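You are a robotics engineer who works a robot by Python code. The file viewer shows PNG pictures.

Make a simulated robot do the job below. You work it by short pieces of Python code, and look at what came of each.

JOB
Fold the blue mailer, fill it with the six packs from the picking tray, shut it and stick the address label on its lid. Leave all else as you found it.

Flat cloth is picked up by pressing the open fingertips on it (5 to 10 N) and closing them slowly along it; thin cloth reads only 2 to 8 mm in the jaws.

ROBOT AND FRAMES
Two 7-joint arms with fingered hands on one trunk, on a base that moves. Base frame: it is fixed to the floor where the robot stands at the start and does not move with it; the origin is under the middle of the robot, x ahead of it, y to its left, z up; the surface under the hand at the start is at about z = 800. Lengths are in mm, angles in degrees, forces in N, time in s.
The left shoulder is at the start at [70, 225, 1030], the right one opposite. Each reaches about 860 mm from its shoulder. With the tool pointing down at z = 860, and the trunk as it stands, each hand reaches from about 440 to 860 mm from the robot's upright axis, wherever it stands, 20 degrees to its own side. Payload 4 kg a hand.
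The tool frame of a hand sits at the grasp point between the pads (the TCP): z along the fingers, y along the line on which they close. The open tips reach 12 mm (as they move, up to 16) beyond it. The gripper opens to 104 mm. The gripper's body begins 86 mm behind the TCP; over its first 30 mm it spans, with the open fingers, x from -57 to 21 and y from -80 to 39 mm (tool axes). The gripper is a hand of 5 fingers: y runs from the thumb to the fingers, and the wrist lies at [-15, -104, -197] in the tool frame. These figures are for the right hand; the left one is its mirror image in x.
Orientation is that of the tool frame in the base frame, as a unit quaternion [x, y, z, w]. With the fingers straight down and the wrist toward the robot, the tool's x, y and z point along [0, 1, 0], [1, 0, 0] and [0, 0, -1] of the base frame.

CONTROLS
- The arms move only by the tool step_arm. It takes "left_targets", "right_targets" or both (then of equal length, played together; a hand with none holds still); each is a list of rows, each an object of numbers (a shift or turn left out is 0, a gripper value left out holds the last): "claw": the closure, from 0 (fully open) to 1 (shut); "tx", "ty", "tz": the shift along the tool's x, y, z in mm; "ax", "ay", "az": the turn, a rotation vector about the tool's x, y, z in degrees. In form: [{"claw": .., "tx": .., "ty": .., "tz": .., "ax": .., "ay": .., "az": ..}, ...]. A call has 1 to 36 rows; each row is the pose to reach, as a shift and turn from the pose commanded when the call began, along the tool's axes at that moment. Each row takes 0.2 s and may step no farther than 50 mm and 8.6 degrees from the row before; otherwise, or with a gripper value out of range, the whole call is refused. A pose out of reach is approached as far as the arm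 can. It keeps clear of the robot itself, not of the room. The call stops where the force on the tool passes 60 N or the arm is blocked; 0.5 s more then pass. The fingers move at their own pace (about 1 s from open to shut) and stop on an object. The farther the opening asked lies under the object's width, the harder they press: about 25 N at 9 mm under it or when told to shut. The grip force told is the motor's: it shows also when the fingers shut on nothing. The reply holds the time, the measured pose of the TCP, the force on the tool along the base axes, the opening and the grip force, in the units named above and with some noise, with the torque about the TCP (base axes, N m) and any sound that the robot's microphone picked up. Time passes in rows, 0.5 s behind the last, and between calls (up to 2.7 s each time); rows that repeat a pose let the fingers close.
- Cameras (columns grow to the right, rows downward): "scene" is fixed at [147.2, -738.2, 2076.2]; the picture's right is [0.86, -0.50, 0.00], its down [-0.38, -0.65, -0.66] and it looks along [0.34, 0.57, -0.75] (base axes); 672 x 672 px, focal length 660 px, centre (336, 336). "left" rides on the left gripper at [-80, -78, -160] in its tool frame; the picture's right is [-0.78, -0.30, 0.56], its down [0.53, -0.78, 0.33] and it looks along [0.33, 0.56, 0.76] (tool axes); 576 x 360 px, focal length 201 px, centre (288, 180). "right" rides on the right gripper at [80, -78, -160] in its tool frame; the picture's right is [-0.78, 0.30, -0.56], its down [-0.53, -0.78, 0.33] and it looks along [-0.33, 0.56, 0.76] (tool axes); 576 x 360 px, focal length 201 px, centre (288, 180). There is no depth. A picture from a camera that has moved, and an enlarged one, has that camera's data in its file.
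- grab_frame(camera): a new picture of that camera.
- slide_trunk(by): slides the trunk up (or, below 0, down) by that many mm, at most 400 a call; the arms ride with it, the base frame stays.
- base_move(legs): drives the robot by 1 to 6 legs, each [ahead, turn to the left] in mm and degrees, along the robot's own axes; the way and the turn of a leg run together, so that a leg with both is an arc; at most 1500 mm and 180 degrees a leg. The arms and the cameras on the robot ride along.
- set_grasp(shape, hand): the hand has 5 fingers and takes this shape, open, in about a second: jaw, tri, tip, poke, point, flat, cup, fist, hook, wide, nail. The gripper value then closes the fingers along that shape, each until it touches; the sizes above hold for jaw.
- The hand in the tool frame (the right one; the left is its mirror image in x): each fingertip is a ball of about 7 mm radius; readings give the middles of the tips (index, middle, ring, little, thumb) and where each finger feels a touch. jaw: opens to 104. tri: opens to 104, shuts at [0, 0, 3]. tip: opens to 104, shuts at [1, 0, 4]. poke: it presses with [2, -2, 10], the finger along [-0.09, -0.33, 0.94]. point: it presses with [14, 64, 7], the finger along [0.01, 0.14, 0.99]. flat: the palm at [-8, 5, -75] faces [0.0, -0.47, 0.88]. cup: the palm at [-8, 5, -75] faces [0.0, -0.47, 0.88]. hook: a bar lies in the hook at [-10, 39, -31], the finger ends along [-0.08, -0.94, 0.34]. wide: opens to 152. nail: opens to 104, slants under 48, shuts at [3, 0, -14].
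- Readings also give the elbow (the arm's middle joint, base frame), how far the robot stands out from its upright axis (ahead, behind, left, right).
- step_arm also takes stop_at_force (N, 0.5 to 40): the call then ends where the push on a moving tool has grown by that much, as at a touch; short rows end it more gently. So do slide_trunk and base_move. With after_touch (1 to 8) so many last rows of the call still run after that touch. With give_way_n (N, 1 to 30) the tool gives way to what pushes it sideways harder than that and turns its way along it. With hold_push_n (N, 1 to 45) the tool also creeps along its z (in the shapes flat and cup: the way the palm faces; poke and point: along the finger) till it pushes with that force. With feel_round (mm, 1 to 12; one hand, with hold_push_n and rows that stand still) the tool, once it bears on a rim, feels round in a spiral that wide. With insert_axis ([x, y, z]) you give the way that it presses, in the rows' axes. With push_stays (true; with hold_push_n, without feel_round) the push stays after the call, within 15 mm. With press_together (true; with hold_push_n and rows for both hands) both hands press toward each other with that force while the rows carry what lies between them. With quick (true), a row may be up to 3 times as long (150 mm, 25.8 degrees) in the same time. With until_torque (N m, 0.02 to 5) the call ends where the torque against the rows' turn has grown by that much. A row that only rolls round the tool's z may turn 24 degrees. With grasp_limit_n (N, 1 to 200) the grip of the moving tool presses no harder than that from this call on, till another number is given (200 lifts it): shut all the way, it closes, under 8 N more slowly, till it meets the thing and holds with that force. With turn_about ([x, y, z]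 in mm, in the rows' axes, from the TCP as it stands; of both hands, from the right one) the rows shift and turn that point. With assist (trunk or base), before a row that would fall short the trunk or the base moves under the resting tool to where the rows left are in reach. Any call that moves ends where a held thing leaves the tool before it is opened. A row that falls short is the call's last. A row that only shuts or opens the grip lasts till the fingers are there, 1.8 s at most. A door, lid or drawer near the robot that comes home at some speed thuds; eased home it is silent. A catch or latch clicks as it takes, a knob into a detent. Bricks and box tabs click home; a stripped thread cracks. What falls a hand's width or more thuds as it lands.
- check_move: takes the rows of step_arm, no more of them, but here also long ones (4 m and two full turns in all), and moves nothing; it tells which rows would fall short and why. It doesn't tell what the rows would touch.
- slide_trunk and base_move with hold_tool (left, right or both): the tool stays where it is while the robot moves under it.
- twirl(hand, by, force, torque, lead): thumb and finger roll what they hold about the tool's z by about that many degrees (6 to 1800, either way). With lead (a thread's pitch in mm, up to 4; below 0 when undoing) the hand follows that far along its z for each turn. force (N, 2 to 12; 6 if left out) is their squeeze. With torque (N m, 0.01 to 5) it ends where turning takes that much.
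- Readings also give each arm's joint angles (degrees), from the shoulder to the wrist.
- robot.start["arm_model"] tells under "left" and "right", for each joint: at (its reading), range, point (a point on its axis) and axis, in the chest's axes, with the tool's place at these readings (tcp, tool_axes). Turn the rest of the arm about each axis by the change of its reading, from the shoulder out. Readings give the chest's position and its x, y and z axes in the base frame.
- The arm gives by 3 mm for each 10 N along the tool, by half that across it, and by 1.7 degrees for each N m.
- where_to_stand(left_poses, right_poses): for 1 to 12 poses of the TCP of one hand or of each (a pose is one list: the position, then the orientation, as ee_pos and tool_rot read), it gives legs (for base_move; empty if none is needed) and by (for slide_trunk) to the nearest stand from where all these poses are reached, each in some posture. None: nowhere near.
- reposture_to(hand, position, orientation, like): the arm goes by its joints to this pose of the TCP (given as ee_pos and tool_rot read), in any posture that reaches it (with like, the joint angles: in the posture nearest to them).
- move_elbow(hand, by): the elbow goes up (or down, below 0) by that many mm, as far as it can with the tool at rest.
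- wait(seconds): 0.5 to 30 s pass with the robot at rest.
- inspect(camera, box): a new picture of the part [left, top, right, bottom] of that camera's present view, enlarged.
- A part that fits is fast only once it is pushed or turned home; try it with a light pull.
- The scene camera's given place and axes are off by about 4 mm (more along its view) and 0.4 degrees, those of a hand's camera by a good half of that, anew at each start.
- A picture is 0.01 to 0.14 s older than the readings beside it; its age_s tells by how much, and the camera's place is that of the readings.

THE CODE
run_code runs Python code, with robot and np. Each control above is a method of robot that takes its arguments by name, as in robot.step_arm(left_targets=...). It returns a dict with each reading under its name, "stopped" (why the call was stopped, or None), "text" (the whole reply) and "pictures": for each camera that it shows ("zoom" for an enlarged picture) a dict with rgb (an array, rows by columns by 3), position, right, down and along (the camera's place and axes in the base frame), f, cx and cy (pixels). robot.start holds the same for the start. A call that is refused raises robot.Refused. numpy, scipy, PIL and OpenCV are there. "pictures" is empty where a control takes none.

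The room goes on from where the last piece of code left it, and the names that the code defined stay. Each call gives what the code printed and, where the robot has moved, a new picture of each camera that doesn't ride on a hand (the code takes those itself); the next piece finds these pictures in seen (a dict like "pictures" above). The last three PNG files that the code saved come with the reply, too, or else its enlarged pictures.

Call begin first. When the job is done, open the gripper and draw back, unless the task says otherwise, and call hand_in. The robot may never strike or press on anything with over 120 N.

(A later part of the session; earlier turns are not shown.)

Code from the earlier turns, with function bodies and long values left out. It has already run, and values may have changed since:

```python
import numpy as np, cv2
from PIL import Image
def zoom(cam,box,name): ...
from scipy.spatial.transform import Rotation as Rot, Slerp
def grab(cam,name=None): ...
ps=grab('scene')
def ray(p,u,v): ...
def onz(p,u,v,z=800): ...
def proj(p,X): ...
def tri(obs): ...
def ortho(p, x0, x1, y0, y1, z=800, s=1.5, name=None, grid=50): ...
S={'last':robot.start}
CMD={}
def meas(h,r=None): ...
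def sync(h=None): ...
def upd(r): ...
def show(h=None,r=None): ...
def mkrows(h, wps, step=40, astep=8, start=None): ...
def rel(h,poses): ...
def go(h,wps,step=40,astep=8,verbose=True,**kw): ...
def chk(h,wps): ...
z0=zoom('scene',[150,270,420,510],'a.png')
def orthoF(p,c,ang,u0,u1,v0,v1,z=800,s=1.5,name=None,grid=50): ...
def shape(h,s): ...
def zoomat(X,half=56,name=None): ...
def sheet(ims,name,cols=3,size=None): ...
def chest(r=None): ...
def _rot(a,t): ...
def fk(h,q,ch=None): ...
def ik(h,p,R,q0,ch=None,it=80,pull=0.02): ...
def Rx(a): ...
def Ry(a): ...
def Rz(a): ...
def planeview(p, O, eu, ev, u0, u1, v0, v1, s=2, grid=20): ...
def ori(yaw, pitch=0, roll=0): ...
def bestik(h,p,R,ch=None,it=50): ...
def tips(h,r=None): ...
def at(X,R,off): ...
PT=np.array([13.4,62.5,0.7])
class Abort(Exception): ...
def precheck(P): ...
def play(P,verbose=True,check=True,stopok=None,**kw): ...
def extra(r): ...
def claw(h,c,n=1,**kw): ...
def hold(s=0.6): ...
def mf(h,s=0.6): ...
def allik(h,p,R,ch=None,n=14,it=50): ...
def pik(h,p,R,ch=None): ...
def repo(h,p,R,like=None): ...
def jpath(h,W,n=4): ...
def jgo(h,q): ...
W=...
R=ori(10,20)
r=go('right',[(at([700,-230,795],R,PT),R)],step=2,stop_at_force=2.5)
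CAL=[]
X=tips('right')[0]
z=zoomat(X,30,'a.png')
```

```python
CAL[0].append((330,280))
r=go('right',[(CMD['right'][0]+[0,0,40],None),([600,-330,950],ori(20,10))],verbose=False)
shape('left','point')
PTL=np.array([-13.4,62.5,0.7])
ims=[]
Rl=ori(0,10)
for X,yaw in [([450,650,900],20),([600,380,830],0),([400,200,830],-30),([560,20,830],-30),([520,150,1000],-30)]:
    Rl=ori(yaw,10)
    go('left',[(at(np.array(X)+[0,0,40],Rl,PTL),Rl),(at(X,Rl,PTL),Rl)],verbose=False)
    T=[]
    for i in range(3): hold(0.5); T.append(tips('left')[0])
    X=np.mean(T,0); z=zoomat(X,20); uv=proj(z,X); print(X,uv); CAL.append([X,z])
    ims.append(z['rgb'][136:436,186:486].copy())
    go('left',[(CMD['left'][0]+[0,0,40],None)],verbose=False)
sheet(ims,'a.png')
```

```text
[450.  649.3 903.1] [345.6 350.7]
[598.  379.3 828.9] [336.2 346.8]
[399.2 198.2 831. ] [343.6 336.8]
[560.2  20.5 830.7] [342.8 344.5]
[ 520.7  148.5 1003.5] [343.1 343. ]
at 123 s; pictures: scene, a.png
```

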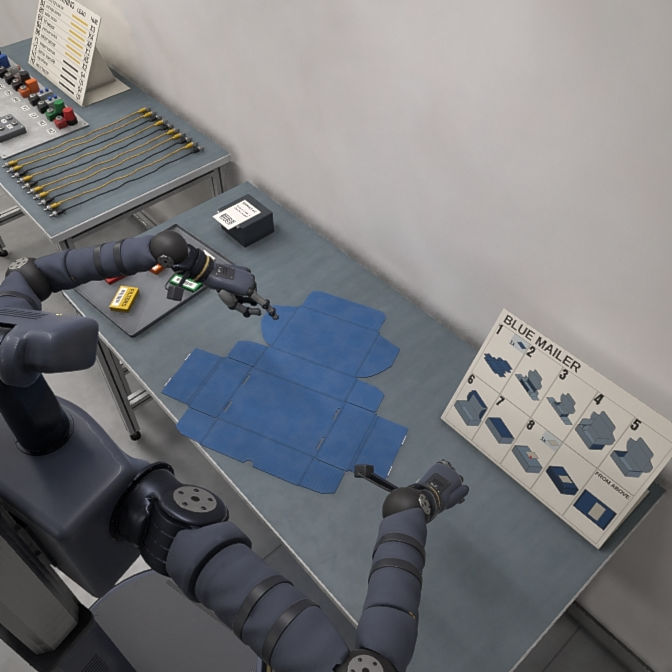

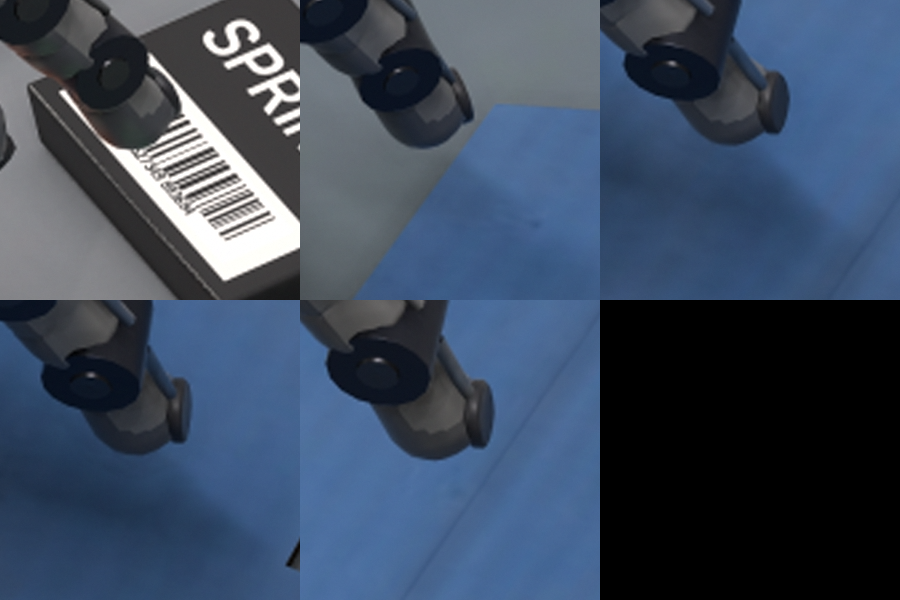

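```python
for c,uv in zip(CAL[1:],[(319,244),(310,242),(321,233),(323,243),(320,243)]): c.append(uv)
from scipy.optimize import least_squares
def corr(p,x):
    q=dict(p); Rc=Rot.from_rotvec(np.radians(x[:3]))
    for k in ['right','down','along']: q[k]=Rc.apply(p[k])
    q['position']=np.array(p['position'])+x[3:]; return q
def res(x):
    o=[]
    for X,z,uv in CAL:
        q=corr(z,x); d=np.linalg.norm(X-q['position']); o+=list((proj(q,X)-uv)*d/z['f'])
    return np.r_[o,x[:3]/0.5*0.7,x[3:]/4*0.7]
sol=least_squares(res,np.zeros(6)); XC=sol.x; print(np.round(XC,2).tolist(),res(XC))
def zs(X,half=56,name=None): return corr(zoomat(X,half,name),XC)
ps0=ps; ZT=797.8
z0c=corr(z0,XC)
# base corners measured before on the uncorrected plane z=800
def B0(u,v): a=np.radians(34.8); return np.array([491.8+u*np.cos(a)-v*np.sin(a),103.6+u*np.sin(a)+v*np.cos(a),800])
P=[onz(z0c,*proj(z0,B0(u,v)),z=ZT+2) for u,v in [(0,0),(0,289),(0,-289),(396,0),(-161,0)]]
print(np.array(P)); print(np.degrees(np.arctan2(*(P[3]-P[4])[1::-1])),np.degrees(np.arctan2(*(P[1]-P[2])[1::-1]))-90,np.linalg.norm(P[1]-P[2]),np.linalg.norm(P[3]-P[4]))
```

```text
[-0.51, 0.18, -0.04, 1.02, 1.92, -3.43] [-0.6 -0.5 -0.3 -0.2  0.7  0.3 -0.1  0.5 -0.   0.3  0.2 -0.3 -0.7  0.2
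 -0.1  0.2  0.3 -0.6]
[[ 486.5   86.6  799.8]
 [ 323.   320.5  799.8]
 [ 650.4 -148.   799.8]
 [ 807.3  307.8  799.8]
 [ 355.6   -3.7  799.8]]
34.59318862355024 34.94189497766297 571.5812582197069 548.7425313104119
at 123 s; pictures: none, as the robot has not moved
```

```python
BX=dict(c=np.array([486.5,86.6]),yaw=34.8)
def B(u,v,z): 
    a=np.radians(BX['yaw']); c=BX['c']; return np.array([c[0]+u*np.cos(a)-v*np.sin(a),c[1]+u*np.sin(a)+v*np.cos(a),ZT+z])
def Bi(X):
    X=np.array(X,float); a=np.radians(BX['yaw']); d=X[...,:2]-BX['c']
    return np.stack([d[...,0]*np.cos(a)+d[...,1]*np.sin(a),-d[...,0]*np.sin(a)+d[...,1]*np.cos(a),X[...,2]-ZT],-1)
def Bv(v): return Rz(-BX['yaw']).apply(v)
def Bd(u,v,z): return Rz(BX['yaw']).apply([u,v,z])
def bo(yaw,pitch=0,roll=0): return ori(BX['yaw']+yaw,pitch,roll)
def st(h,f=True):
    F=mf(h) if f else np.array(S['last'][h+'_wrist_force'])
    T=Bi(tips(h)); print(h[0].upper(),'tcp',Bi(meas(h)[0]),'idx',T[0],'mid',T[1],'thb',T[4],'F',np.round(Bv(F),1),'touch',S['last'].get(h+'_touch'))
def upd(r):
    if 'left_ee_pos' in r or 'right_ee_pos' in r: S['last']=r
    return r
def press(h,n=8,depth=25,rows=6):
    go(h,[(CMD[h][0]-[0,0,depth],None)],step=2,stop_at_force=2.5,verbose=False)
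    r=play({h:[(CMD[h][0],CMD[h][1],None)]*rows},hold_push_n=n,push_stays=True,check=False,verbose=False)
    st(h); return r
shape('left','jaw')
Rl=bo(-90)
go('left',[(B(25,55,120),Rl,0.6),(B(25,55,25),Rl,0.6)])
st('left')
press('left',9)
print(S['last']['text'])
```

```text
L p [475.4 146.6 824.4] F [-0.1 -1.   0.5] w 42.8 g 0.0 J [60, 28, -75, 84, 84, -56, -35]
L tcp [25.  55.8 26.5] idx [18.1 27.8 22.3] mid [36.  27.7 22.5] thb [24.9 85.  22.9] F [ 0.1 -0.4 -0. ] touch None
L tcp [24.7 52.6 15.8] idx [19.1 24.9 12.1] mid [36.2 24.8 11.9] thb [25.4 80.8 12.6] F [0.  0.4 9.2] touch [[-10.5, 29.3, 12.0], [7.2, 26.1, 12.2], None, None, [-4.3, -33.8, 11.8]]
clock: 130.8
left_ee_pos: [476.8, 143.9, 813.6]
left_tool_rot: [0.954, 0.301, 0.002, 0.001]
left_wrist_force: [-0.8, 0.2, 8.4]
left_mean force: [-0.21, 0.32, 9.22]
left_still pressing with: 9
left_ft_torque: [0.07, 0.08, 0.02]
left_gripper_width: 43.8
left_gripper_force: 0.0
left_shape: jaw
left_fingertips: [[-5.8, 27.7, 3.8], [11.3, 27.8, 4.0], [27.4, 29.3, 1.3], [43.3, 31.1, -11.2], [0.8, -28.2, 3.1]]
left_touch: [[-10.5, 29.3, 12.0], [7.2, 26.1, 12.2], -, -, [-4.3, -33.8, 11.8]]
left_joint angles: [59.6, 27.5, -75.2, 83.6, 83.7, -54.9, -35.1]
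left_elbow: [145.3, 359.0, 1038.1]
right_ee_pos: [601.5, -330.1, 950.0]
right_tool_rot: [0.573, 0.816, 0.07, 0.047]
right_wrist_force: [0.2, -0.3, 0.6]
right_mean force: [-0.02, 0.07, -0.24]
right_ft_torque: [0.02, 0.01, 0.01]
right_gripper_width: 0.0
right_gripper_force: 0.0
right_shape: point
right_fingertips: [[13.8, 62.1, 0.0], [-9.7, -7.3, -57.8], [-24.9, -10.5, -62.5], [-36.9, -9.5, -65.3], [16.4, 30.6, -26.9]]
right_joint angles: [52.2, 105.7, -71.5, 124.7, 48.8, -32.6, 54.1]
right_elbow: [268.1, -590.9, 1233.6]
trunk travel left (down, up): [-681.0, 259.0]
robot x, y, heading: [8.3, -106.6, 26.3]
stands out: [597.0, 270.0, 435.0, 613.0]
chest position: [7.5, -108.8, 1186.1]
chest axes: [[0.895, 0.4461, 0.0008], [-0.4461, 0.895, 0.0001], [-0.0007, -0.0004, 1.0]]
at 131 s; pictures: scene
```

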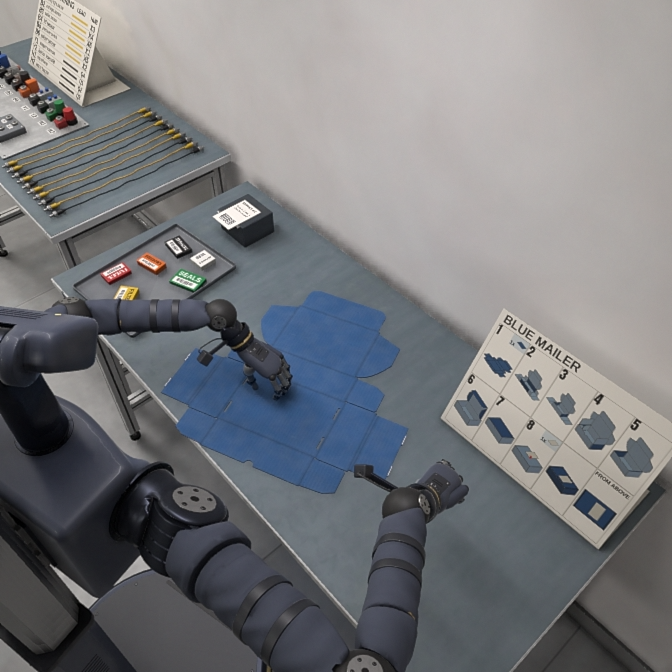

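```python
ZT=799.6; BX['c']=np.array([486.0,85.4])
shape('right','nail')
TN=np.array([0.8,-25.5,-5.5])  # front edge of the thumb nail (right hand, claw .55)
R=bo(0,3)
go('right',[(at(B(-172,-60,90),R,TN),R,0.55),(at(B(-172,-60,15),R,TN),R,0.55)])
st('right')
go('right',[(at(B(-172,-60,-8),R,TN),R)],step=1.5,stop_at_force=2)
st('right'); print(S['last']['right_fingertips'])
z=zs(B(-150,-60,10),40,'a.png'); pl=grab('left','b.png'); pr=grab('right','c.png')
```

```text
Traceback (most recent call last):
  File "code27", line 5, in <module>
    go('right',[(at(B(-172,-60,90),R,TN),R,0.55),(at(B(-172,-60,15),R,TN),R,0.55)])
    ~~^^^^^^^^^^^^^^^^^^^^^^^^^^^^^^^^^^^^^^^^^^^^^^^^^^^^^^^^^^^^^^^^^^^^^^^^^^^^^
  File "code5", line 70, in go
    return play({h:mkrows(h,wps,step,astep)},verbose=verbose,**kw)
  File "code15", line 14, in play
    if not ok: raise Abort('precheck: '+t)
               ^^^^^^^^^^^^^^^^^^^^^^^^^^^
Abort: precheck: right hand would fall short: row 6, 7, 8, 9 (row 6: joint 4 at its end (1 is at the shoulder); short by 30.0 mm and 1.0 degrees; another posture of the arm reaches the last pose; with assist the robot looks for a place from which the rows are in reach)
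right fingertips at the last pose, as now bent (base frame): [[449.0, -13.0, 812.0], [402.0, -58.0, 858.0], [407.0, -73.0, 868.0], [413.0, -84.0, 873.0], [354.0, -80.0, 806.0]]
at 132 s; pictures: scene
```

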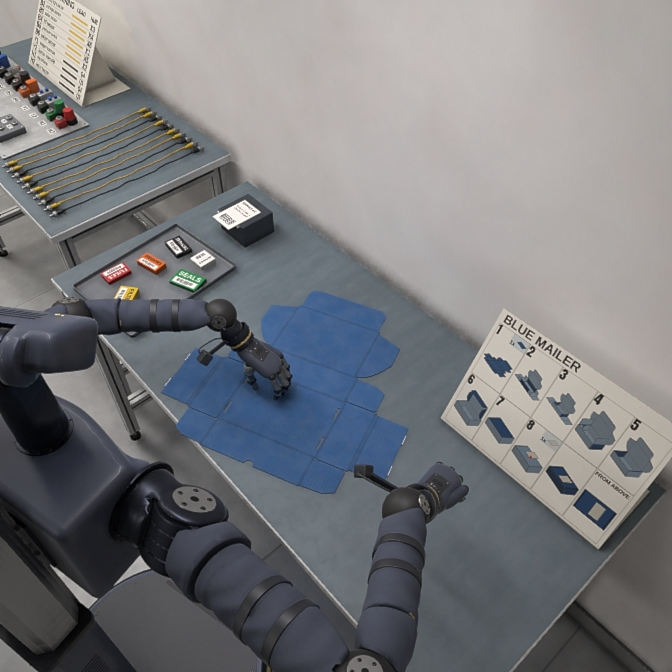

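```python
def qik(h,p,R,ch=None):
    q,e,m,pts=ik(h,np.array(p,float),R,S['last'][h+'_joint angles'],ch,it=40); return np.round(q).astype(int).tolist(),round(e,1)
for z_ in [90,50,15]:
    for v in [-60,-30]: print(z_,v,qik('right',at(B(-172,v,z_),R,TN),R))
go('right',[(at(B(-100,-200,40),R,TN),R,0.55),(at(B(-172,-40,25),R,TN),R,0.55),(at(B(-172,-40,12),R,TN),R,0.55)])
st('right')
go('right',[(at(B(-172,-40,-8),R,TN),R)],step=1.5,stop_at_force=2)
st('right'); print(S['last']['right_fingertips'])
z=zs(B(-150,-40,10),40,'a.png'); pl=grab('left','b.png'); pr=grab('right','c.png')
```

```text
90 -60 ([53, 49, -81, 143, 20, -91, 80], np.float64(7.8))
90 -30 ([55, 42, -85, 142, 19, -96, 83], np.float64(0.0))
50 -60 ([45, 49, -82, 140, 12, -86, 78], np.float64(0.0))
50 -30 ([46, 42, -83, 138, 11, -92, 80], np.float64(0.0))
15 -60 ([40, 49, -82, 135, 6, -82, 78], np.float64(0.0))
15 -30 ([40, 42, -84, 134, 5, -87, 79], np.float64(0.0))
R p [389.8 -30.9 809.2] F [0.  0.2 0.4] w 47.8 g 0.1 J [41, 44, -84, 134, 6, -85, 80]
  > left_still pressing with: 9
  > left_touch: [[-10.2, 28.3, 12.7], -, -, -, [-3.5, -33.1, 11.7]]
R tcp [-145.4  -40.7    9.8] idx [-116.5  -39.9   25.4] mid [-151.6  -49.5   56.5] thb [-177.9  -39.4   22.6] F [ 0.3  0.1 -0.1] touch None
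R p [390.2 -28.9 795.5] F [-0.3 -0.3 -0.3] w 47.9 g 0.1 J [40, 44, -85, 132, 4, -83, 80]
  STOP: stopped in row 12 (right hand): the force on the tool changed by as much as was asked; the commanded pose now lies on the row's line, as far along as the tool got
  > left_still pressing with: 9
  > left_touch: [[-10.0, 29.6, 11.5], -, -, -, [-4.4, -32.5, 12.5]]
  > stopped in row 12 (right hand): the force on the tool changed by as much as was asked; the commanded pose now lies on the row's line, as far along as the tool got
R tcp [-144.   -39.3   -4. ] idx [-115.   -38.5   11.6] mid [-150.1  -48.1   42.7] thb [-176.4  -38.     8.8] F [-0.2  0.1  0.1] touch None
[[0.8, 29.7, -14.1], [-8.7, -3.8, -47.0], [-24.1, -7.4, -55.0], [-36.5, -8.3, -62.1], [1.3, -31.8, -14.4]]
at 139 s; pictures: scene, a.png, b.png, c.png
```

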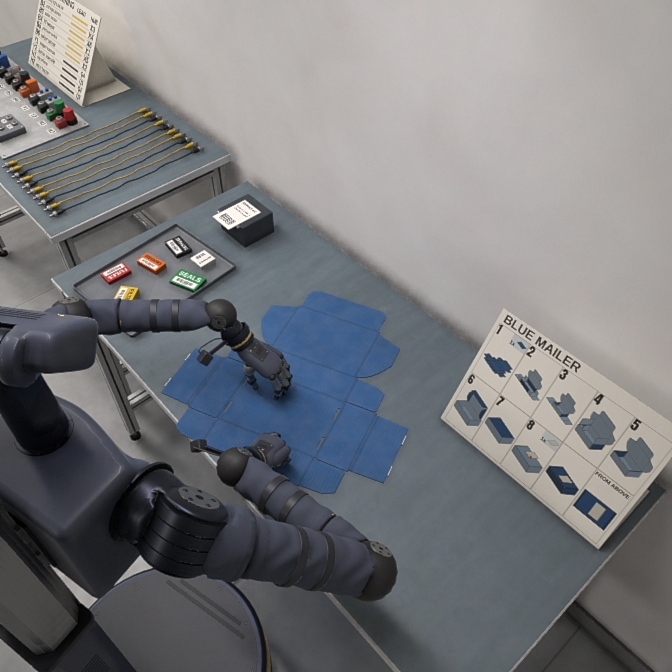

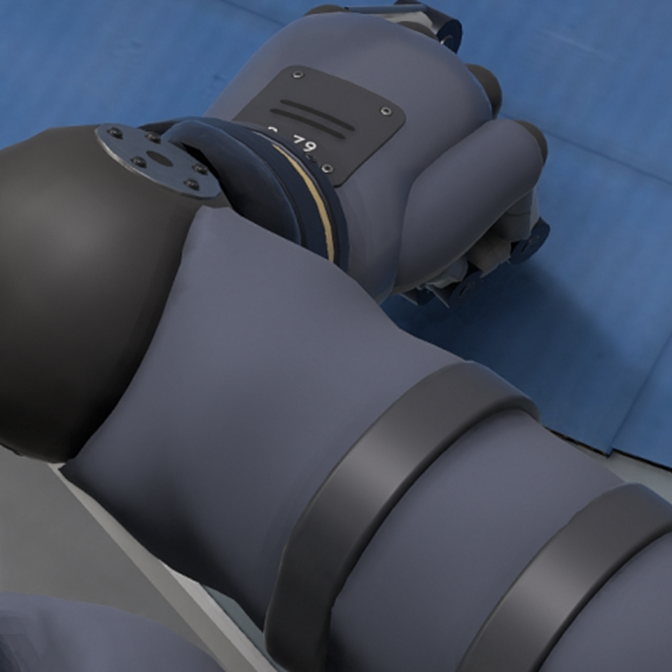

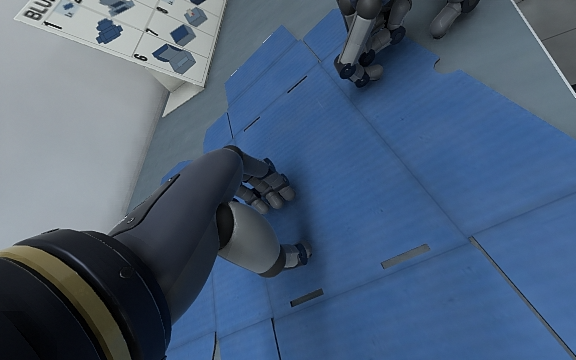

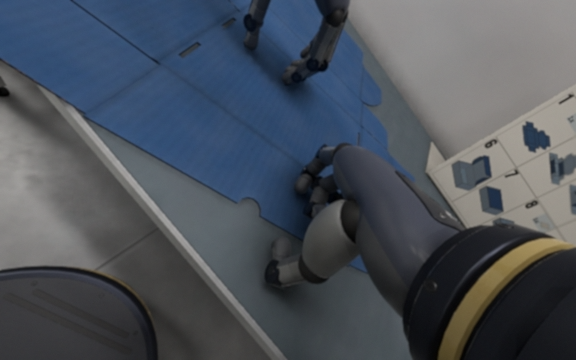

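```python
def nudge(h,du=0,dv=0,dz=0,step=4,R=None,**kw):
    return go(h,[(CMD[h][0]+Bd(du,dv,dz),R)],step=step,verbose=False,check=False,**kw)
def zc(cam,X,half=40,name=None):
    p=grab(cam); u,v=proj(p,X); hh=half*360/576
    u=min(max(u,half),576-half); v=min(max(v,hh),360-hh)
    r=robot.inspect(camera=cam,box=[int(u-half),int(v-hh),int(u+half),int(v+hh)]); z=r['pictures']['zoom']
    if name: Image.fromarray(z['rgb']).save(name)
    return z
nudge('right',dz=-1.5); st('right')
for i in range(5):
    nudge('right',du=3.5); st('right')
    if Bv(S['last']['right_mean force'])[0]<-5: break
zc('right',B(-160,-40,3),60,'a.png'); zc('left',B(-160,-40,3),60,'b.png');
```

```text
R tcp [-143.3  -40.4   -4.6] idx [-114.3  -39.6   11. ] mid [-149.5  -49.3   42.1] thb [-174.9  -39.     7.9] F [-0.6 -0.7  1.9] touch [[4.5, 26.8, -5.8], None, None, None, None]
R tcp [-140.   -40.7   -5.1] idx [-111.   -39.9   10.5] mid [-146.1  -49.5   41.6] thb [-171.6  -39.4    7.4] F [-0.2 -0.2  2.6] touch [[5.2, 26.9, -5.9], None, None, None, [-2.4, -26.3, -5.5]]
R tcp [-138.8  -40.2   -3.7] idx [-109.8  -39.4   11.9] mid [-145.  -49.   43.] thb [-171.7  -40.     8.5] F [-2.2 -0.6  4.6] touch [[4.1, 27.0, -5.8], None, None, None, [-1.8, -26.0, -5.8]]
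R tcp [-133.5  -38.9   -4.1] idx [-103.3  -37.9   11.2] mid [-139.7  -47.7   42.6] thb [-165.5  -37.7    9.3] F [-1.2  0.1  4.1] touch [[5.1, 28.1, -6.1], None, None, None, [-3.1, -26.0, -6.3]]
R tcp [-131.6  -41.    -4. ] idx [-101.5  -40.    11.2] mid [-137.8  -49.9   42.7] thb [-164.2  -39.7    8. ] F [-3.9 -1.1  5.6] touch [[3.8, 27.9, -6.1], None, None, None, [-1.0, -28.0, -6.5]]
R tcp [-130.9  -40.2   -4.1] idx [-100.7  -39.2   11.1] mid [-137.   -49.    42.6] thb [-162.7  -39.7    7.9] F [-6.  -0.5  3.7] touch [[4.0, 28.2, -6.3], None, None, None, [-1.2, -27.8, -7.7]]
at 147 s; pictures: scene, a.png, b.png
```

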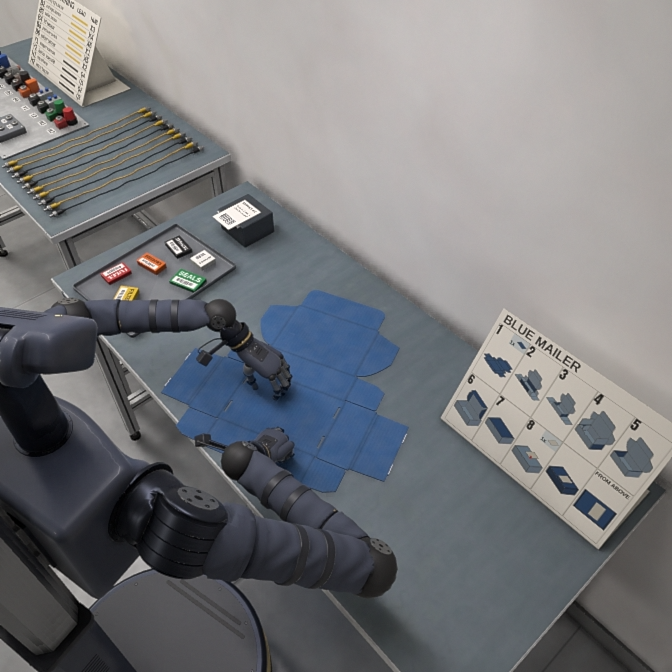

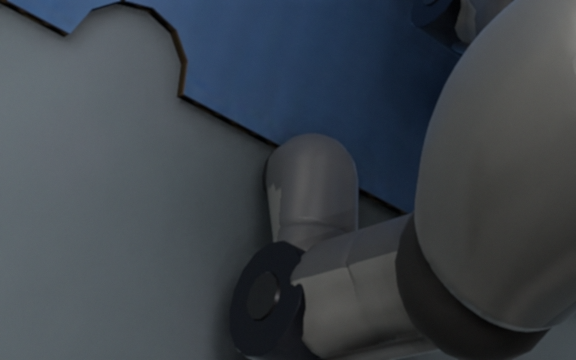

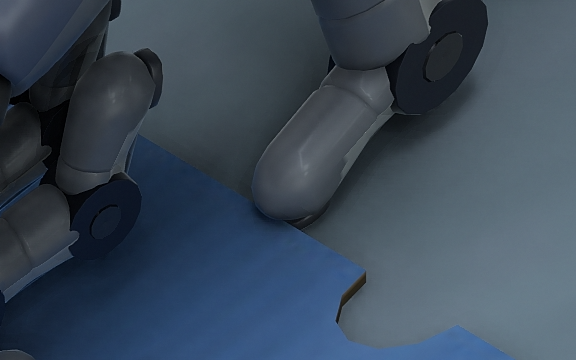

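```python
st('left')
ims=[]
for i in range(3):
    nudge('right',du=0.3,dz=3.5); st('right')
    ims.append(zc('right',B(-155,-30,5),70)['rgb']); ims.append(zc('left',B(-155,-30,5),70)['rgb'])
sheet(ims,'a.png',2)
```

```text
L tcp [25.5 55.2 14.5] idx [19.7 27.6 10.6] mid [36.5 28.8 10.1] thb [25.1 84.  11.7] F [0.4 0.9 8.9] touch [[-10.0, 30.5, 12.2], None, None, None, [-3.9, -31.8, 12.0]]
R tcp [-129.1  -41.4   -4.5] idx [-99.6 -40.6  10.7] mid [-135.2  -50.1   42.3] thb [-160.9  -40.9    7.6] F [-4.8 -1.4 -0.3] touch [None, None, None, None, [-2.4, -25.7, -5.8]]
R tcp [-127.4  -41.5   -0.8] idx [-97.9 -40.7  14.4] mid [-133.4  -50.4   45.9] thb [-159.   -40.5   12.1] F [-2.9 -0.4 -0.8] touch [None, None, None, None, [-1.4, -26.0, -6.3]]
R tcp [-126.5  -39.6    4.3] idx [-97.  -38.8  19.6] mid [-132.6  -48.3   51. ] thb [-158.5  -38.4   18.1] F [-0.2 -0.   0.4] touch None
at 151 s; pictures: scene, a.png
```

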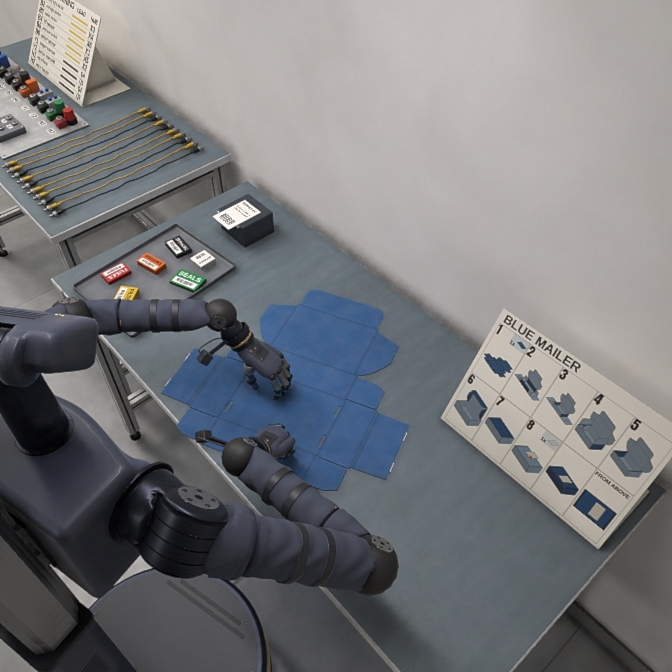

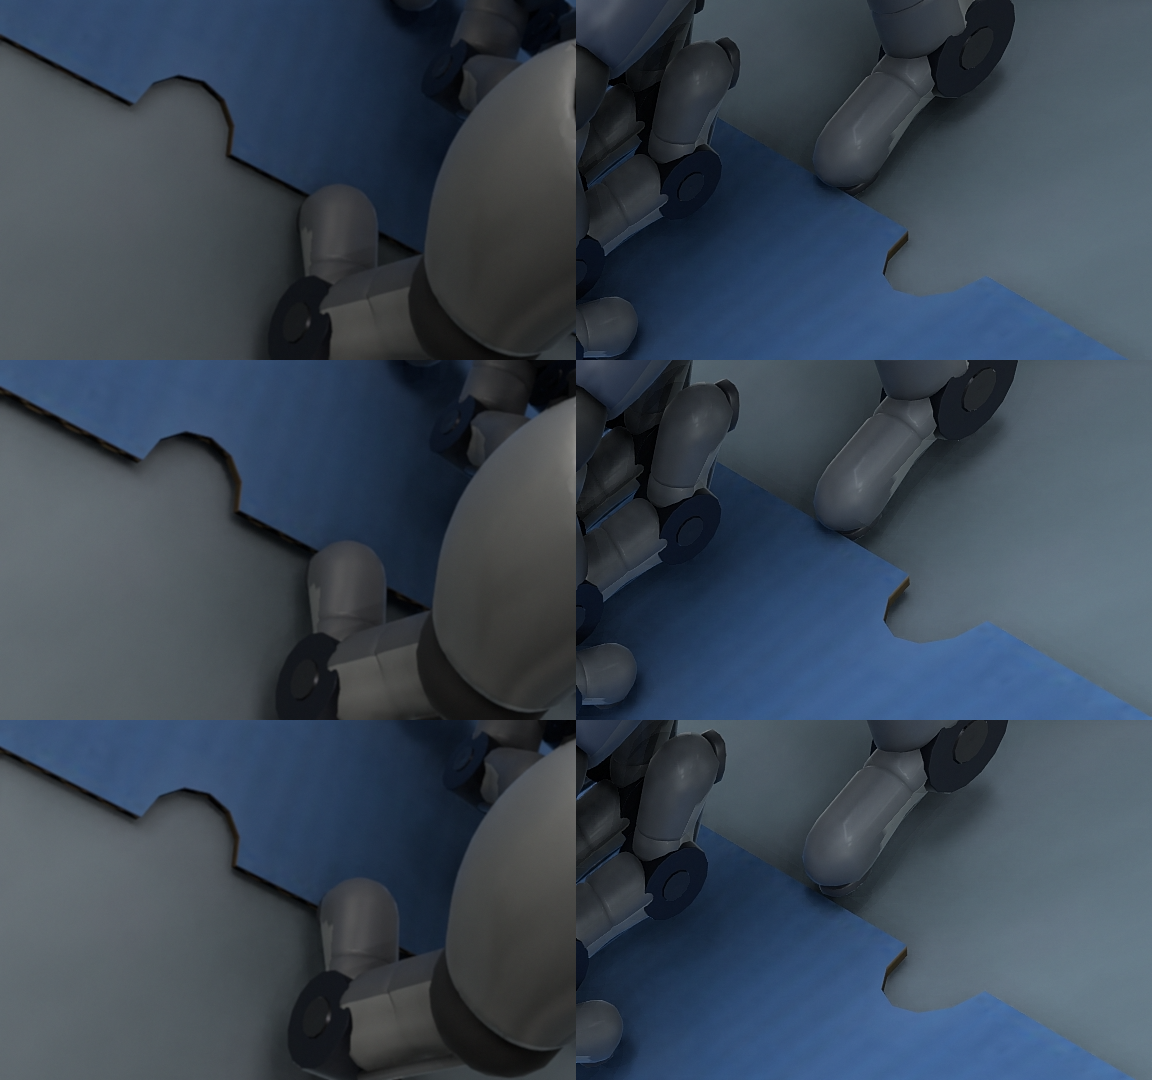

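```python
nudge('right',du=-12,dz=18,step=10)
ims=[]
for c in [0.5,0.46,0.42,0.38,0.33,0.25]:
    claw('right',c,4); print(c,S['last']['right_gripper_width'],S['last']['right_fingertips'][0],S['last']['right_fingertips'][4])
    p,R_=meas('right'); z=zc('right',p+R_.apply([0,-35,-15]),60)
    ims.append(cv2.resize(planeview(z,p,R_.apply([0,1,0]),R_.apply([0,0,1]),-70,0,-45,15,s=5,grid=10),None,fx=1,fy=1))
sheet(ims,'a.png',3)
```

```text
0.5 52.9 [0.1, 32.8, -11.0] [0.8, -33.8, -12.5]
0.46 56.0 [-0.2, 35.2, -7.6] [0.4, -36.3, -8.7]
0.42 60.5 [-0.1, 36.8, -5.0] [-0.5, -38.2, -6.5]
0.38 64.3 [-0.7, 39.0, -1.6] [-0.7, -40.7, -2.5]
0.33 69.8 [-0.8, 42.4, 1.7] [-0.3, -42.8, 1.2]
0.25 78.3 [0.6, 45.6, 4.3] [-0.5, -47.7, 3.2]
at 160 s; pictures: scene, a.png
```

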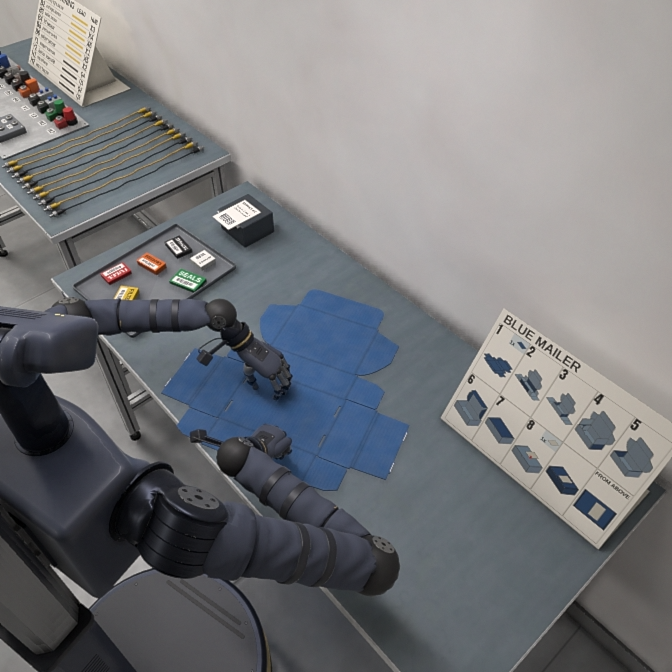

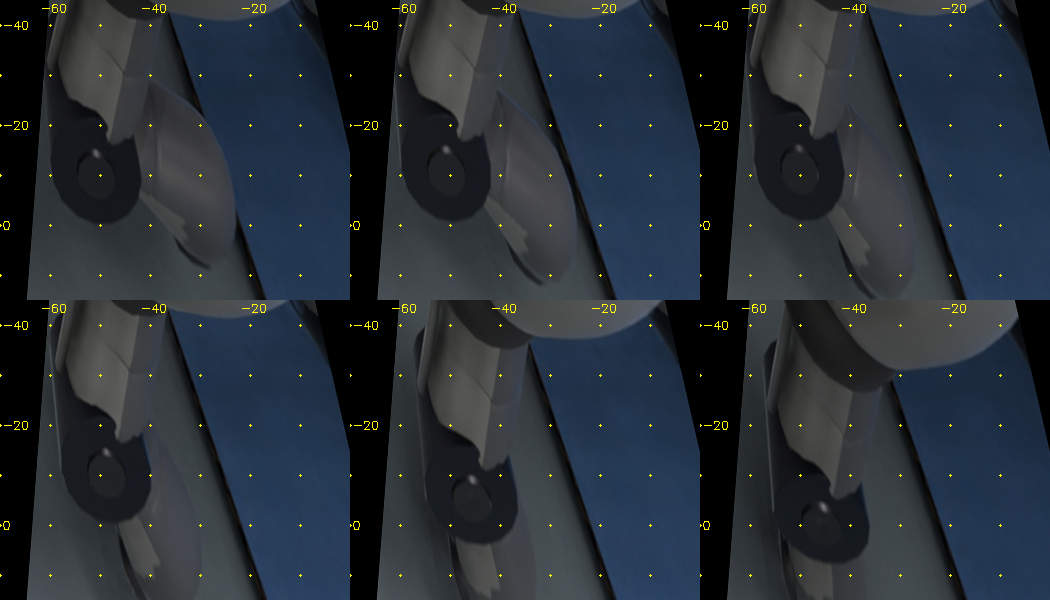

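```python
UB=81.8;VS=126.0
def mir(P): return [(u,-v) for u,v in P][::-1]
PAN={}
def addp(n,par,poly,hp,hd): PAN[n]=dict(par=par,poly=np.array(poly,float),hp=np.array([hp[0],hp[1],1.0]) if hp else None,hd=np.array(hd,float) if hd else None)
addp('base',None,[(-UB,-VS),(UB,-VS),(UB,VS),(-UB,VS)],None,None)
addp('F','base',[(-UB,-123),(-UB,123),(-158.6,123),(-158.6,12),(-149,7),(-149,-7),(-158.6,-12),(-158.6,-123)],(-UB,0),(0,1,0))
addp('B','base',[(UB,-123),(159.1,-123),(159.1,123),(UB,123)],(UB,0),(0,-1,0))
addp('L','B',[(159.1,-115.7),(319,-115.7),(319,115.7),(159.1,115.7)],(159.1,0),(0,-1,0))
addp('T','L',[(319,-110.8),(372,-110.8),(385,-104),(390,-90),(390,90),(385,104),(372,110.8),(319,110.8)],(319,0),(0,-1,0))
for s,n in [(1,'l'),(-1,'r')]:
    f=(lambda P:P) if s>0 else mir
    addp('EF'+n,'F',f([(-84,123),(-84,195),(-89,200.5),(-141,200.5),(-153,175),(-156.5,123)]),(0,s*123),(s,0,0))
    addp('EB'+n,'B',f([(84,123),(84,195),(89,200.5),(141,200.5),(153,175),(156.5,123)]),(0,s*123),(s,0,0))
    addp('W'+n,'L',f([(161,115.7),(163,127),(170,139),(185,154),(205,168),(229,183),(288,183),(311,115.7)]),(0,s*115.7),(s,0,0))
    addp('S'+n,'base',f([(-83,VS),(-83,203.7),(83,203.7),(83,VS)]),(0,s*VS),(s,0,0))
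    addp('R'+n,'S'+n,f([(-79,203.7),(-79,210.7),(79,210.7),(79,203.7)]),(0,s*203.7),(s,0,0))
    addp('I'+n,'R'+n,f([(-79,210.7),(-76,285.8),(-59,285.8),(-58,289),(-29,289),(-28,285.8),(28,285.8),(29,289),(58,289),(59,285.8),(76,285.8),(79,210.7)]),(0,s*210.7),(s,0,0))
ANG={}
def ptf(n,A):
    p=PAN[n]
    if p['par'] is None: return np.eye(3),np.zeros(3)
    R0,t0=ptf(p['par'],A); Ri=_rot(p['hd'],np.radians(A.get(n,0)))
    return R0@Ri,R0@(p['hp']-Ri@p['hp'])+t0
def pb(n,u,v,w=1.0,A=None):
    R_,t=ptf(n,ANG if A is None else A); return R_@np.array([u,v,w],float)+t
def pw(n,u,v,w=1.0,A=None): return B(*pb(n,u,v,w,A))
def overlay(p,A=None,name=None,only=None,col=(255,255,0)):
    im=np.ascontiguousarray(p['rgb'].copy())
    for n,q in PAN.items():
        if only and n not in only: continue
        X=np.array([pw(n,u,v,1.5,A) for u,v in q['poly']])
        for a,b in zip(X,np.roll(X,-1,0)):
            if min((a-p['position'])@p['along'],(b-p['position'])@p['along'])<15: continue
            uv=np.round((proj(p,[a,b])-0.5)*16).astype(int)
            cv2.line(im,tuple(uv[0].tolist()),tuple(uv[1].tolist()),col,1,cv2.LINE_AA,4)
    if name: Image.fromarray(im).save(name)
    return im
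def bluemask(im):
    f=im.astype(float); return ((f[...,2]-f[...,0])/(f.sum(-1)/3+10)>0.42)
def fitflat(p,names,it=3):
    # fit c,yaw to the outer edges of panels that lie flat
    f=cv2.GaussianBlur(p['rgb'].astype(np.float32),(0,0),0.8); b=(f[...,2]-f[...,0])/(f.sum(-1)/3+10); br=f.sum(-1)/3
    E={'Il':[((-76,285.8),(-79,212)),((76,285.8),(79,212)),((-26,285.8),(26,285.8))],'T':[((390,-88),(390,88)),((322,110.8),(370,110.8)),((322,-110.8),(370,-110.8))],
       'Wl':[((230,183),(287,183)),((288,183),(311,115.7))],'F':[((-158.6,15),(-158.6,120)),((-158.6,-15),(-158.6,-120))],'EFl':[((-90,200.5),(-140,200.5))],'EBl':[((90,200.5),(140,200.5))],'Sl':[((-83,130),(-83,200)),((83,130),(83,200))]}
    for k in ['I','W','EF','EB','S']: E[k+'r']=[((a[0],-a[1]),(b_[0],-b_[1])) for a,b_ in E[k+'l']]
    from scipy.ndimage import map_coordinates as mc
    for k in range(it):
        rows=[];rhs=[]
        for n in names:
            cen=PAN[n]['poly'].mean(0)
            for a,b_ in E[n]:
                a=np.array(a,float);b_=np.array(b_,float);d=(b_-a)/np.linalg.norm(b_-a);nn=np.array([d[1],-d[0]])
                if nn@(a-cen)<0: nn=-nn
                for t in np.linspace(0.08,0.92,8):
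                    q=a+(b_-a)*t; W_=[16,6,4][min(k,2)]; ss=np.arange(-W_,W_+.1,0.25)
                    uv=proj(p,[B(*(q+nn*s_),2) for s_ in ss])-0.5
                    val=mc(b,[uv[:,1],uv[:,0]],order=1,cval=np.nan); bb=mc(br,[uv[:,1],uv[:,0]],order=1,cval=np.nan)
                    if not(val[0]>0.5 and val[-1]<0.3 and bb[-1]>70): continue
                    i=np.argmax(val<(val[0]+val[-1])/2); rows.append([nn[0],nn[1],(-q[1]*nn[0]+q[0]*nn[1])]); rhs.append(ss[i])
        A_=np.array(rows);y=np.array(rhs);w=np.ones(len(y))
        for _ in range(6):
            x=np.linalg.lstsq(A_*w[:,None],y*w,rcond=None)[0]; w=1/np.sqrt(1+((y-A_@x)/1.0)**2)
        BX['c']=B(x[0],x[1],0)[:2]; BX['yaw']+=np.degrees(x[2])
    print('box',BX['c'],round(BX['yaw'],2),'n',len(y),'res',np.round(np.median(np.abs(y-A_@x)),2))
def view(half=135,X=None): return zs(B(60,0,30) if X is None else X,half)
z=view(); fitflat(z,['Il','Ir','T','Wl','Wr','F','EFr','EBl','EBr']); overlay(z,name='a.png');
```

```text
box [489.5  86.9] 35.94 n 121 res 0.25
at 160 s; pictures: a.png
```

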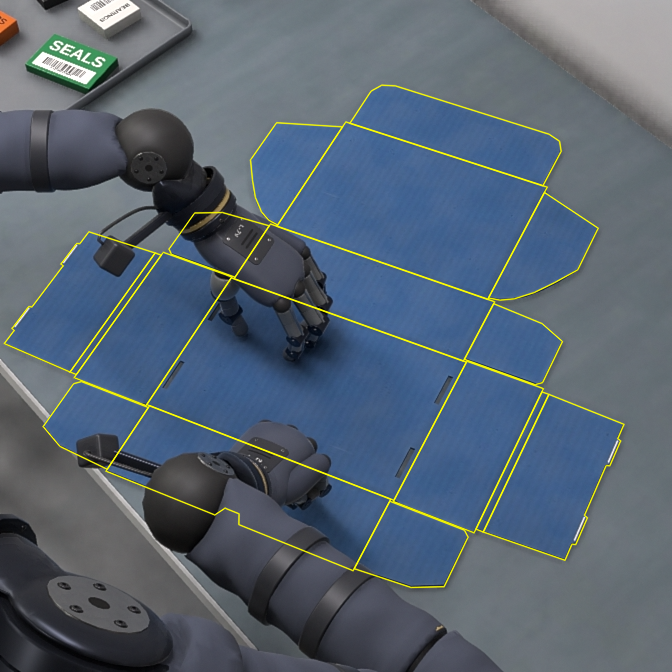

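```python
sync('left'); nudge('left',dz=12,step=8)
go('left',[(B(35,20,26),bo(-90),0.15)],verbose=False); claw('left',0.15,3)
press('left',18)
TN2=np.array([0.4,-34.2,1.2])
R=bo(0,7)
go('right',[(at(B(-168,-35,10),R,TN2),R,0.46)],verbose=False); claw('right',0.46,3)
go('right',[(at(B(-168,-35,-8),R,TN2),R)],step=1.5,stop_at_force=2,verbose=False); st('right')
nudge('right',dz=-2.2); st('right')
for i in range(6):
    nudge('right',du=3); st('right')
    if Bv(S['last']['right_mean force'])[0]<-6: break
zc('right',B(-160,-35,3),50,'a.png'); zc('left',B(-160,-35,3),40,'b.png');
```

```text
L tcp [34.3 18.3 13.3] idx [ 28.1 -30.3   9.8] mid [ 44.7 -31.9  11.4] thb [34.6 71.3  9. ] F [-1.9  1.9 18.7] touch [[-8.4, 52.7, 10.6], [9.6, 51.4, 11.2], None, None, [-2.7, -58.0, 8.4]]
R tcp [-133.8  -36.1    5. ] idx [-99.5 -35.9  17.3] mid [-143.8  -45.2   51.4] thb [-170.5  -36.3    9.5] F [-0.1 -0.   1.3] touch [None, None, None, None, [-3.0, -33.6, -0.8]]
R tcp [-135.3  -34.3    5.7] idx [-101.   -33.9   17.8] mid [-145.1  -43.3   52.2] thb [-171.2  -34.9    9.6] F [0.1 0.2 3.9] touch [None, None, None, None, [-3.8, -32.8, 0.5]]
R tcp [-133.   -35.     4.9] idx [-98.7 -34.6  17. ] mid [-142.7  -43.9   51.4] thb [-170.5  -35.7    9.9] F [-1.3 -0.   4.5] touch [None, None, None, None, [-3.7, -34.0, 1.1]]
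R tcp [-128.9  -35.3    5.9] idx [-94.6 -35.   18. ] mid [-137.7  -44.3   52. ] thb [-166.1  -35.5   11.1] F [-2.5 -0.2  4.9] touch [None, None, None, None, [-2.8, -33.6, 0.6]]
R tcp [-125.7  -34.6    4.7] idx [-91.4 -34.2  16.8] mid [-134.4  -43.7   50.8] thb [-162.8  -34.8    9.9] F [-2.8 -0.   5.2] touch [None, None, None, None, [-3.0, -33.4, -0.3]]
R tcp [-124.7  -35.9    5.2] idx [-90.4 -35.5  17.3] mid [-133.5  -45.    51.3] thb [-162.8  -36.1   10. ] F [-5.8 -0.1  5.6] touch [None, None, None, None, [-2.5, -34.3, -1.3]]
  !! off right [-3.6 -2.2  3.1] 0.5
R tcp [-123.4  -35.6    5.6] idx [-89.1 -35.4  17.6] mid [-132.1  -44.8   51.7] thb [-161.1  -35.4   10. ] F [-9.8 -0.8  7.9] touch [None, None, None, None, [-0.7, -35.0, -1.9]]
at 179 s; pictures: scene, a.png, b.png
```

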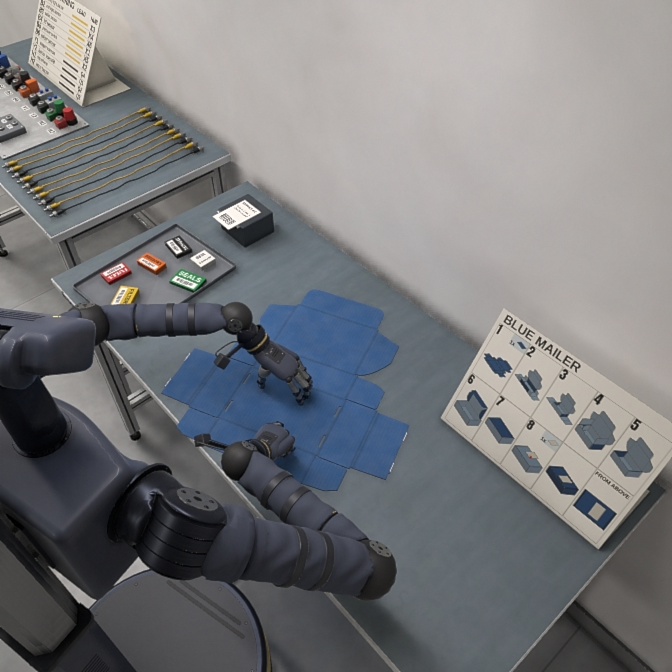

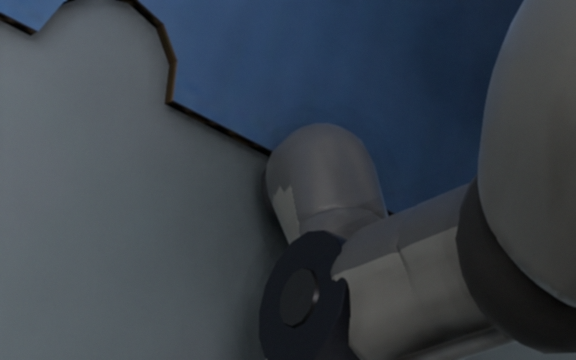

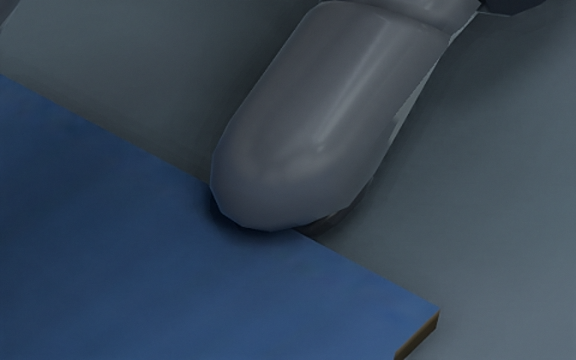

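```python
def cpt(h,off): return Bi(CMD[h][0]+CMD[h][1].apply(off))
c0=cpt('right',TN2); print(c0)
r0=-UB-c0[0]
ims=[]
for th in [2,5,9,14,20]:
    a=np.radians(th); X=B(-UB-r0*np.cos(a),c0[1],r0*np.sin(a)-0.5)
    go('right',[(at(X,R,TN2),R)],step=2,verbose=False,check=False); st('right')
    if th in(9,20): ims.append(zc('right',B(-150,-25,12),70)['rgb']); ims.append(zc('left',B(-150,-25,12),70)['rgb'])
sheet(ims,'a.png',2)
```

```text
[-152.6  -35.6   -2.6]
R tcp [-123.4  -35.9    6. ] idx [-89.1 -35.8  18.1] mid [-132.8  -45.4   52.3] thb [-160.5  -35.8   10.5] F [-9.2 -0.5  0.4] touch [None, None, None, None, [-3.4, -33.3, -0.5]]
  !! off right [-5.2 -2.7 -1.6] 0.4
R tcp [-124.3  -35.2    9.5] idx [-90.  -35.1  21.6] mid [-132.6  -44.    55.3] thb [-161.4  -35.2   14. ] F [-8.5 -1.  -0.7] touch [None, None, None, None, [-3.4, -34.4, -0.7]]
  !! off right [-4.9 -3.4 -0.7] 0.3
R tcp [-123.8  -35.9   15.2] idx [-89.5 -35.8  27.3] mid [-132.2  -44.6   61. ] thb [-160.9  -35.9   19.7] F [-8.2 -0.7 -1. ] touch [None, None, None, None, [-2.8, -33.9, -0.5]]
R tcp [-120.7  -36.2   21.9] idx [-86.4 -36.1  34. ] mid [-130.   -45.4   67.9] thb [-157.8  -36.1   26.4] F [-8.2 -1.1 -0.3] touch [None, None, None, None, [-3.8, -33.7, 0.0]]
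R tcp [-115.2  -36.7   28.8] idx [-81.  -36.7  41.1] mid [-124.8  -45.9   74.7] thb [-151.9  -36.9   32.6] F [-0.1  0.1  0.1] touch None
at 187 s; pictures: scene, a.png
```

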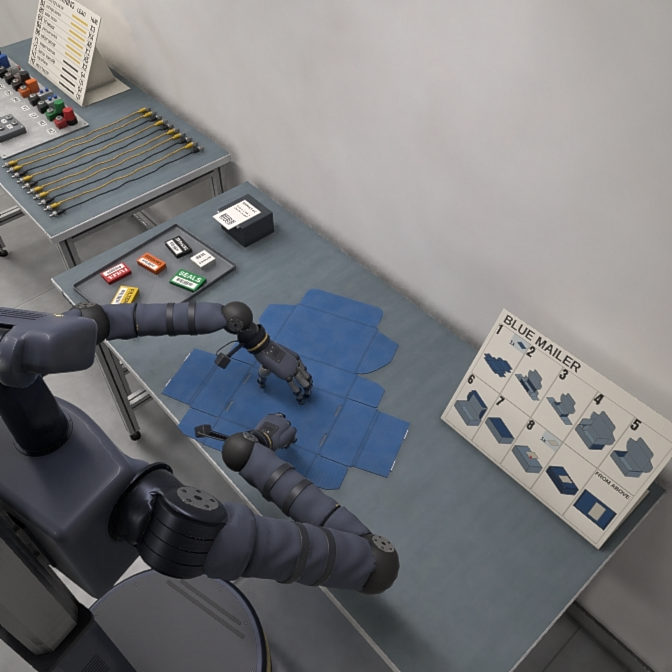

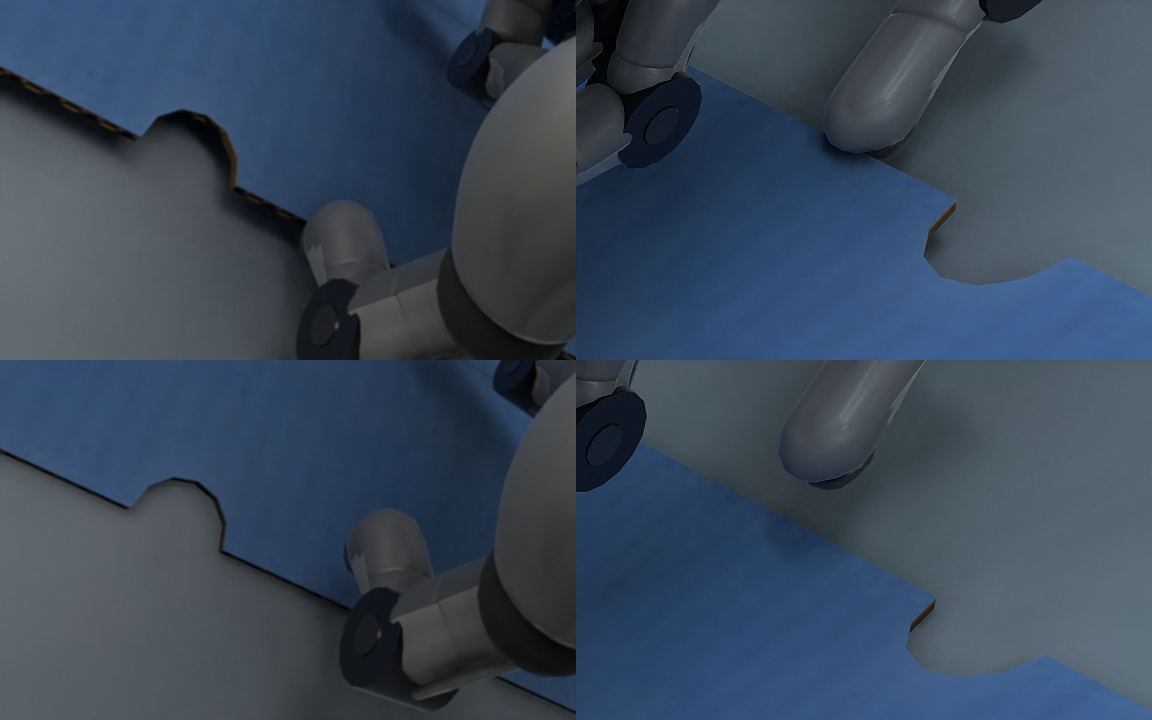

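```python
z=view(); fitflat(z,['Il','Ir','T','Wl','Wr','EBl','EBr']); st('left')
def nail_in(h,R,TN,start,dirv,c=0.46,push=8,down=2.0,maxd=22):
    # start: box (u,v) of the nail tip; dirv: unit (du,dv)
    go(h,[(at(B(start[0],start[1],8),R,TN),R,c)],verbose=False); claw(h,c,2)
    go(h,[(at(B(start[0],start[1],-8),R,TN),R)],step=1.5,stop_at_force=2,verbose=False,check=False)
    nudge(h,dz=-down)
    d=np.array([dirv[0],dirv[1],0.]); s=0
    while s<maxd:
        F=Bv(mf(h,0.5)); f=-F@d
        if f>push-1: break
        ds=3 if f<4 else min(3,max(1.2,(push-f)*0.7)); nudge(h,du=d[0]*ds,dv=d[1]*ds); s+=ds
    st(h); print('cmd nail',cpt(h,TN))
R=bo(0,7)
nudge('right',du=-20,step=15)
nail_in('right',R,TN2,(-166,-25),(1,0),push=9)
c0=cpt('right',TN2); r0=-UB-c0[0]
P=[]
for th in [4,12,22,33,44,55,65]:
    a=np.radians(th); Rr=bo(0,7-th*0.4); P.append((at(B(-UB-r0*np.cos(a),c0[1],r0*np.sin(a)),Rr,TN2),Rr,None))
play({'right':P},verbose=False); st('right')
zc('right',B(-120,-15,50),110,'a.png'); grab('left','b.png');
```

```text
box [492.2  87.9] 36.56 n 115 res 0.25
L tcp [32.1 17.2 13.2] idx [ 26.  -33.3   9.4] mid [ 42.3 -33.6  10.9] thb [32.6 70.6 11. ] F [ 0.7  0.3 18.2] touch [[-6.0, 50.9, 10.7], [9.2, 51.6, 10.3], None, None, [-3.0, -59.9, 9.3]]
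R tcp [-124.5  -25.1    5.6] idx [-90.1 -24.9  17.6] mid [-133.7  -34.5   52.6] thb [-162.7  -25.3   10.5] F [-9.6 -1.5  7.2] touch [None, None, None, None, [-1.0, -34.3, -1.8]]
cmd nail [-154.2  -25.    -2.6]
R tcp [-79.9 -25.2  55. ] idx [-43.7 -24.9  51.2] mid [-66.9 -34.5 100.1] thb [-111.1  -25.2   75. ] F [ 0.1 -0.2 -0.1] touch None
at 200 s; pictures: scene, a.png, b.png
```

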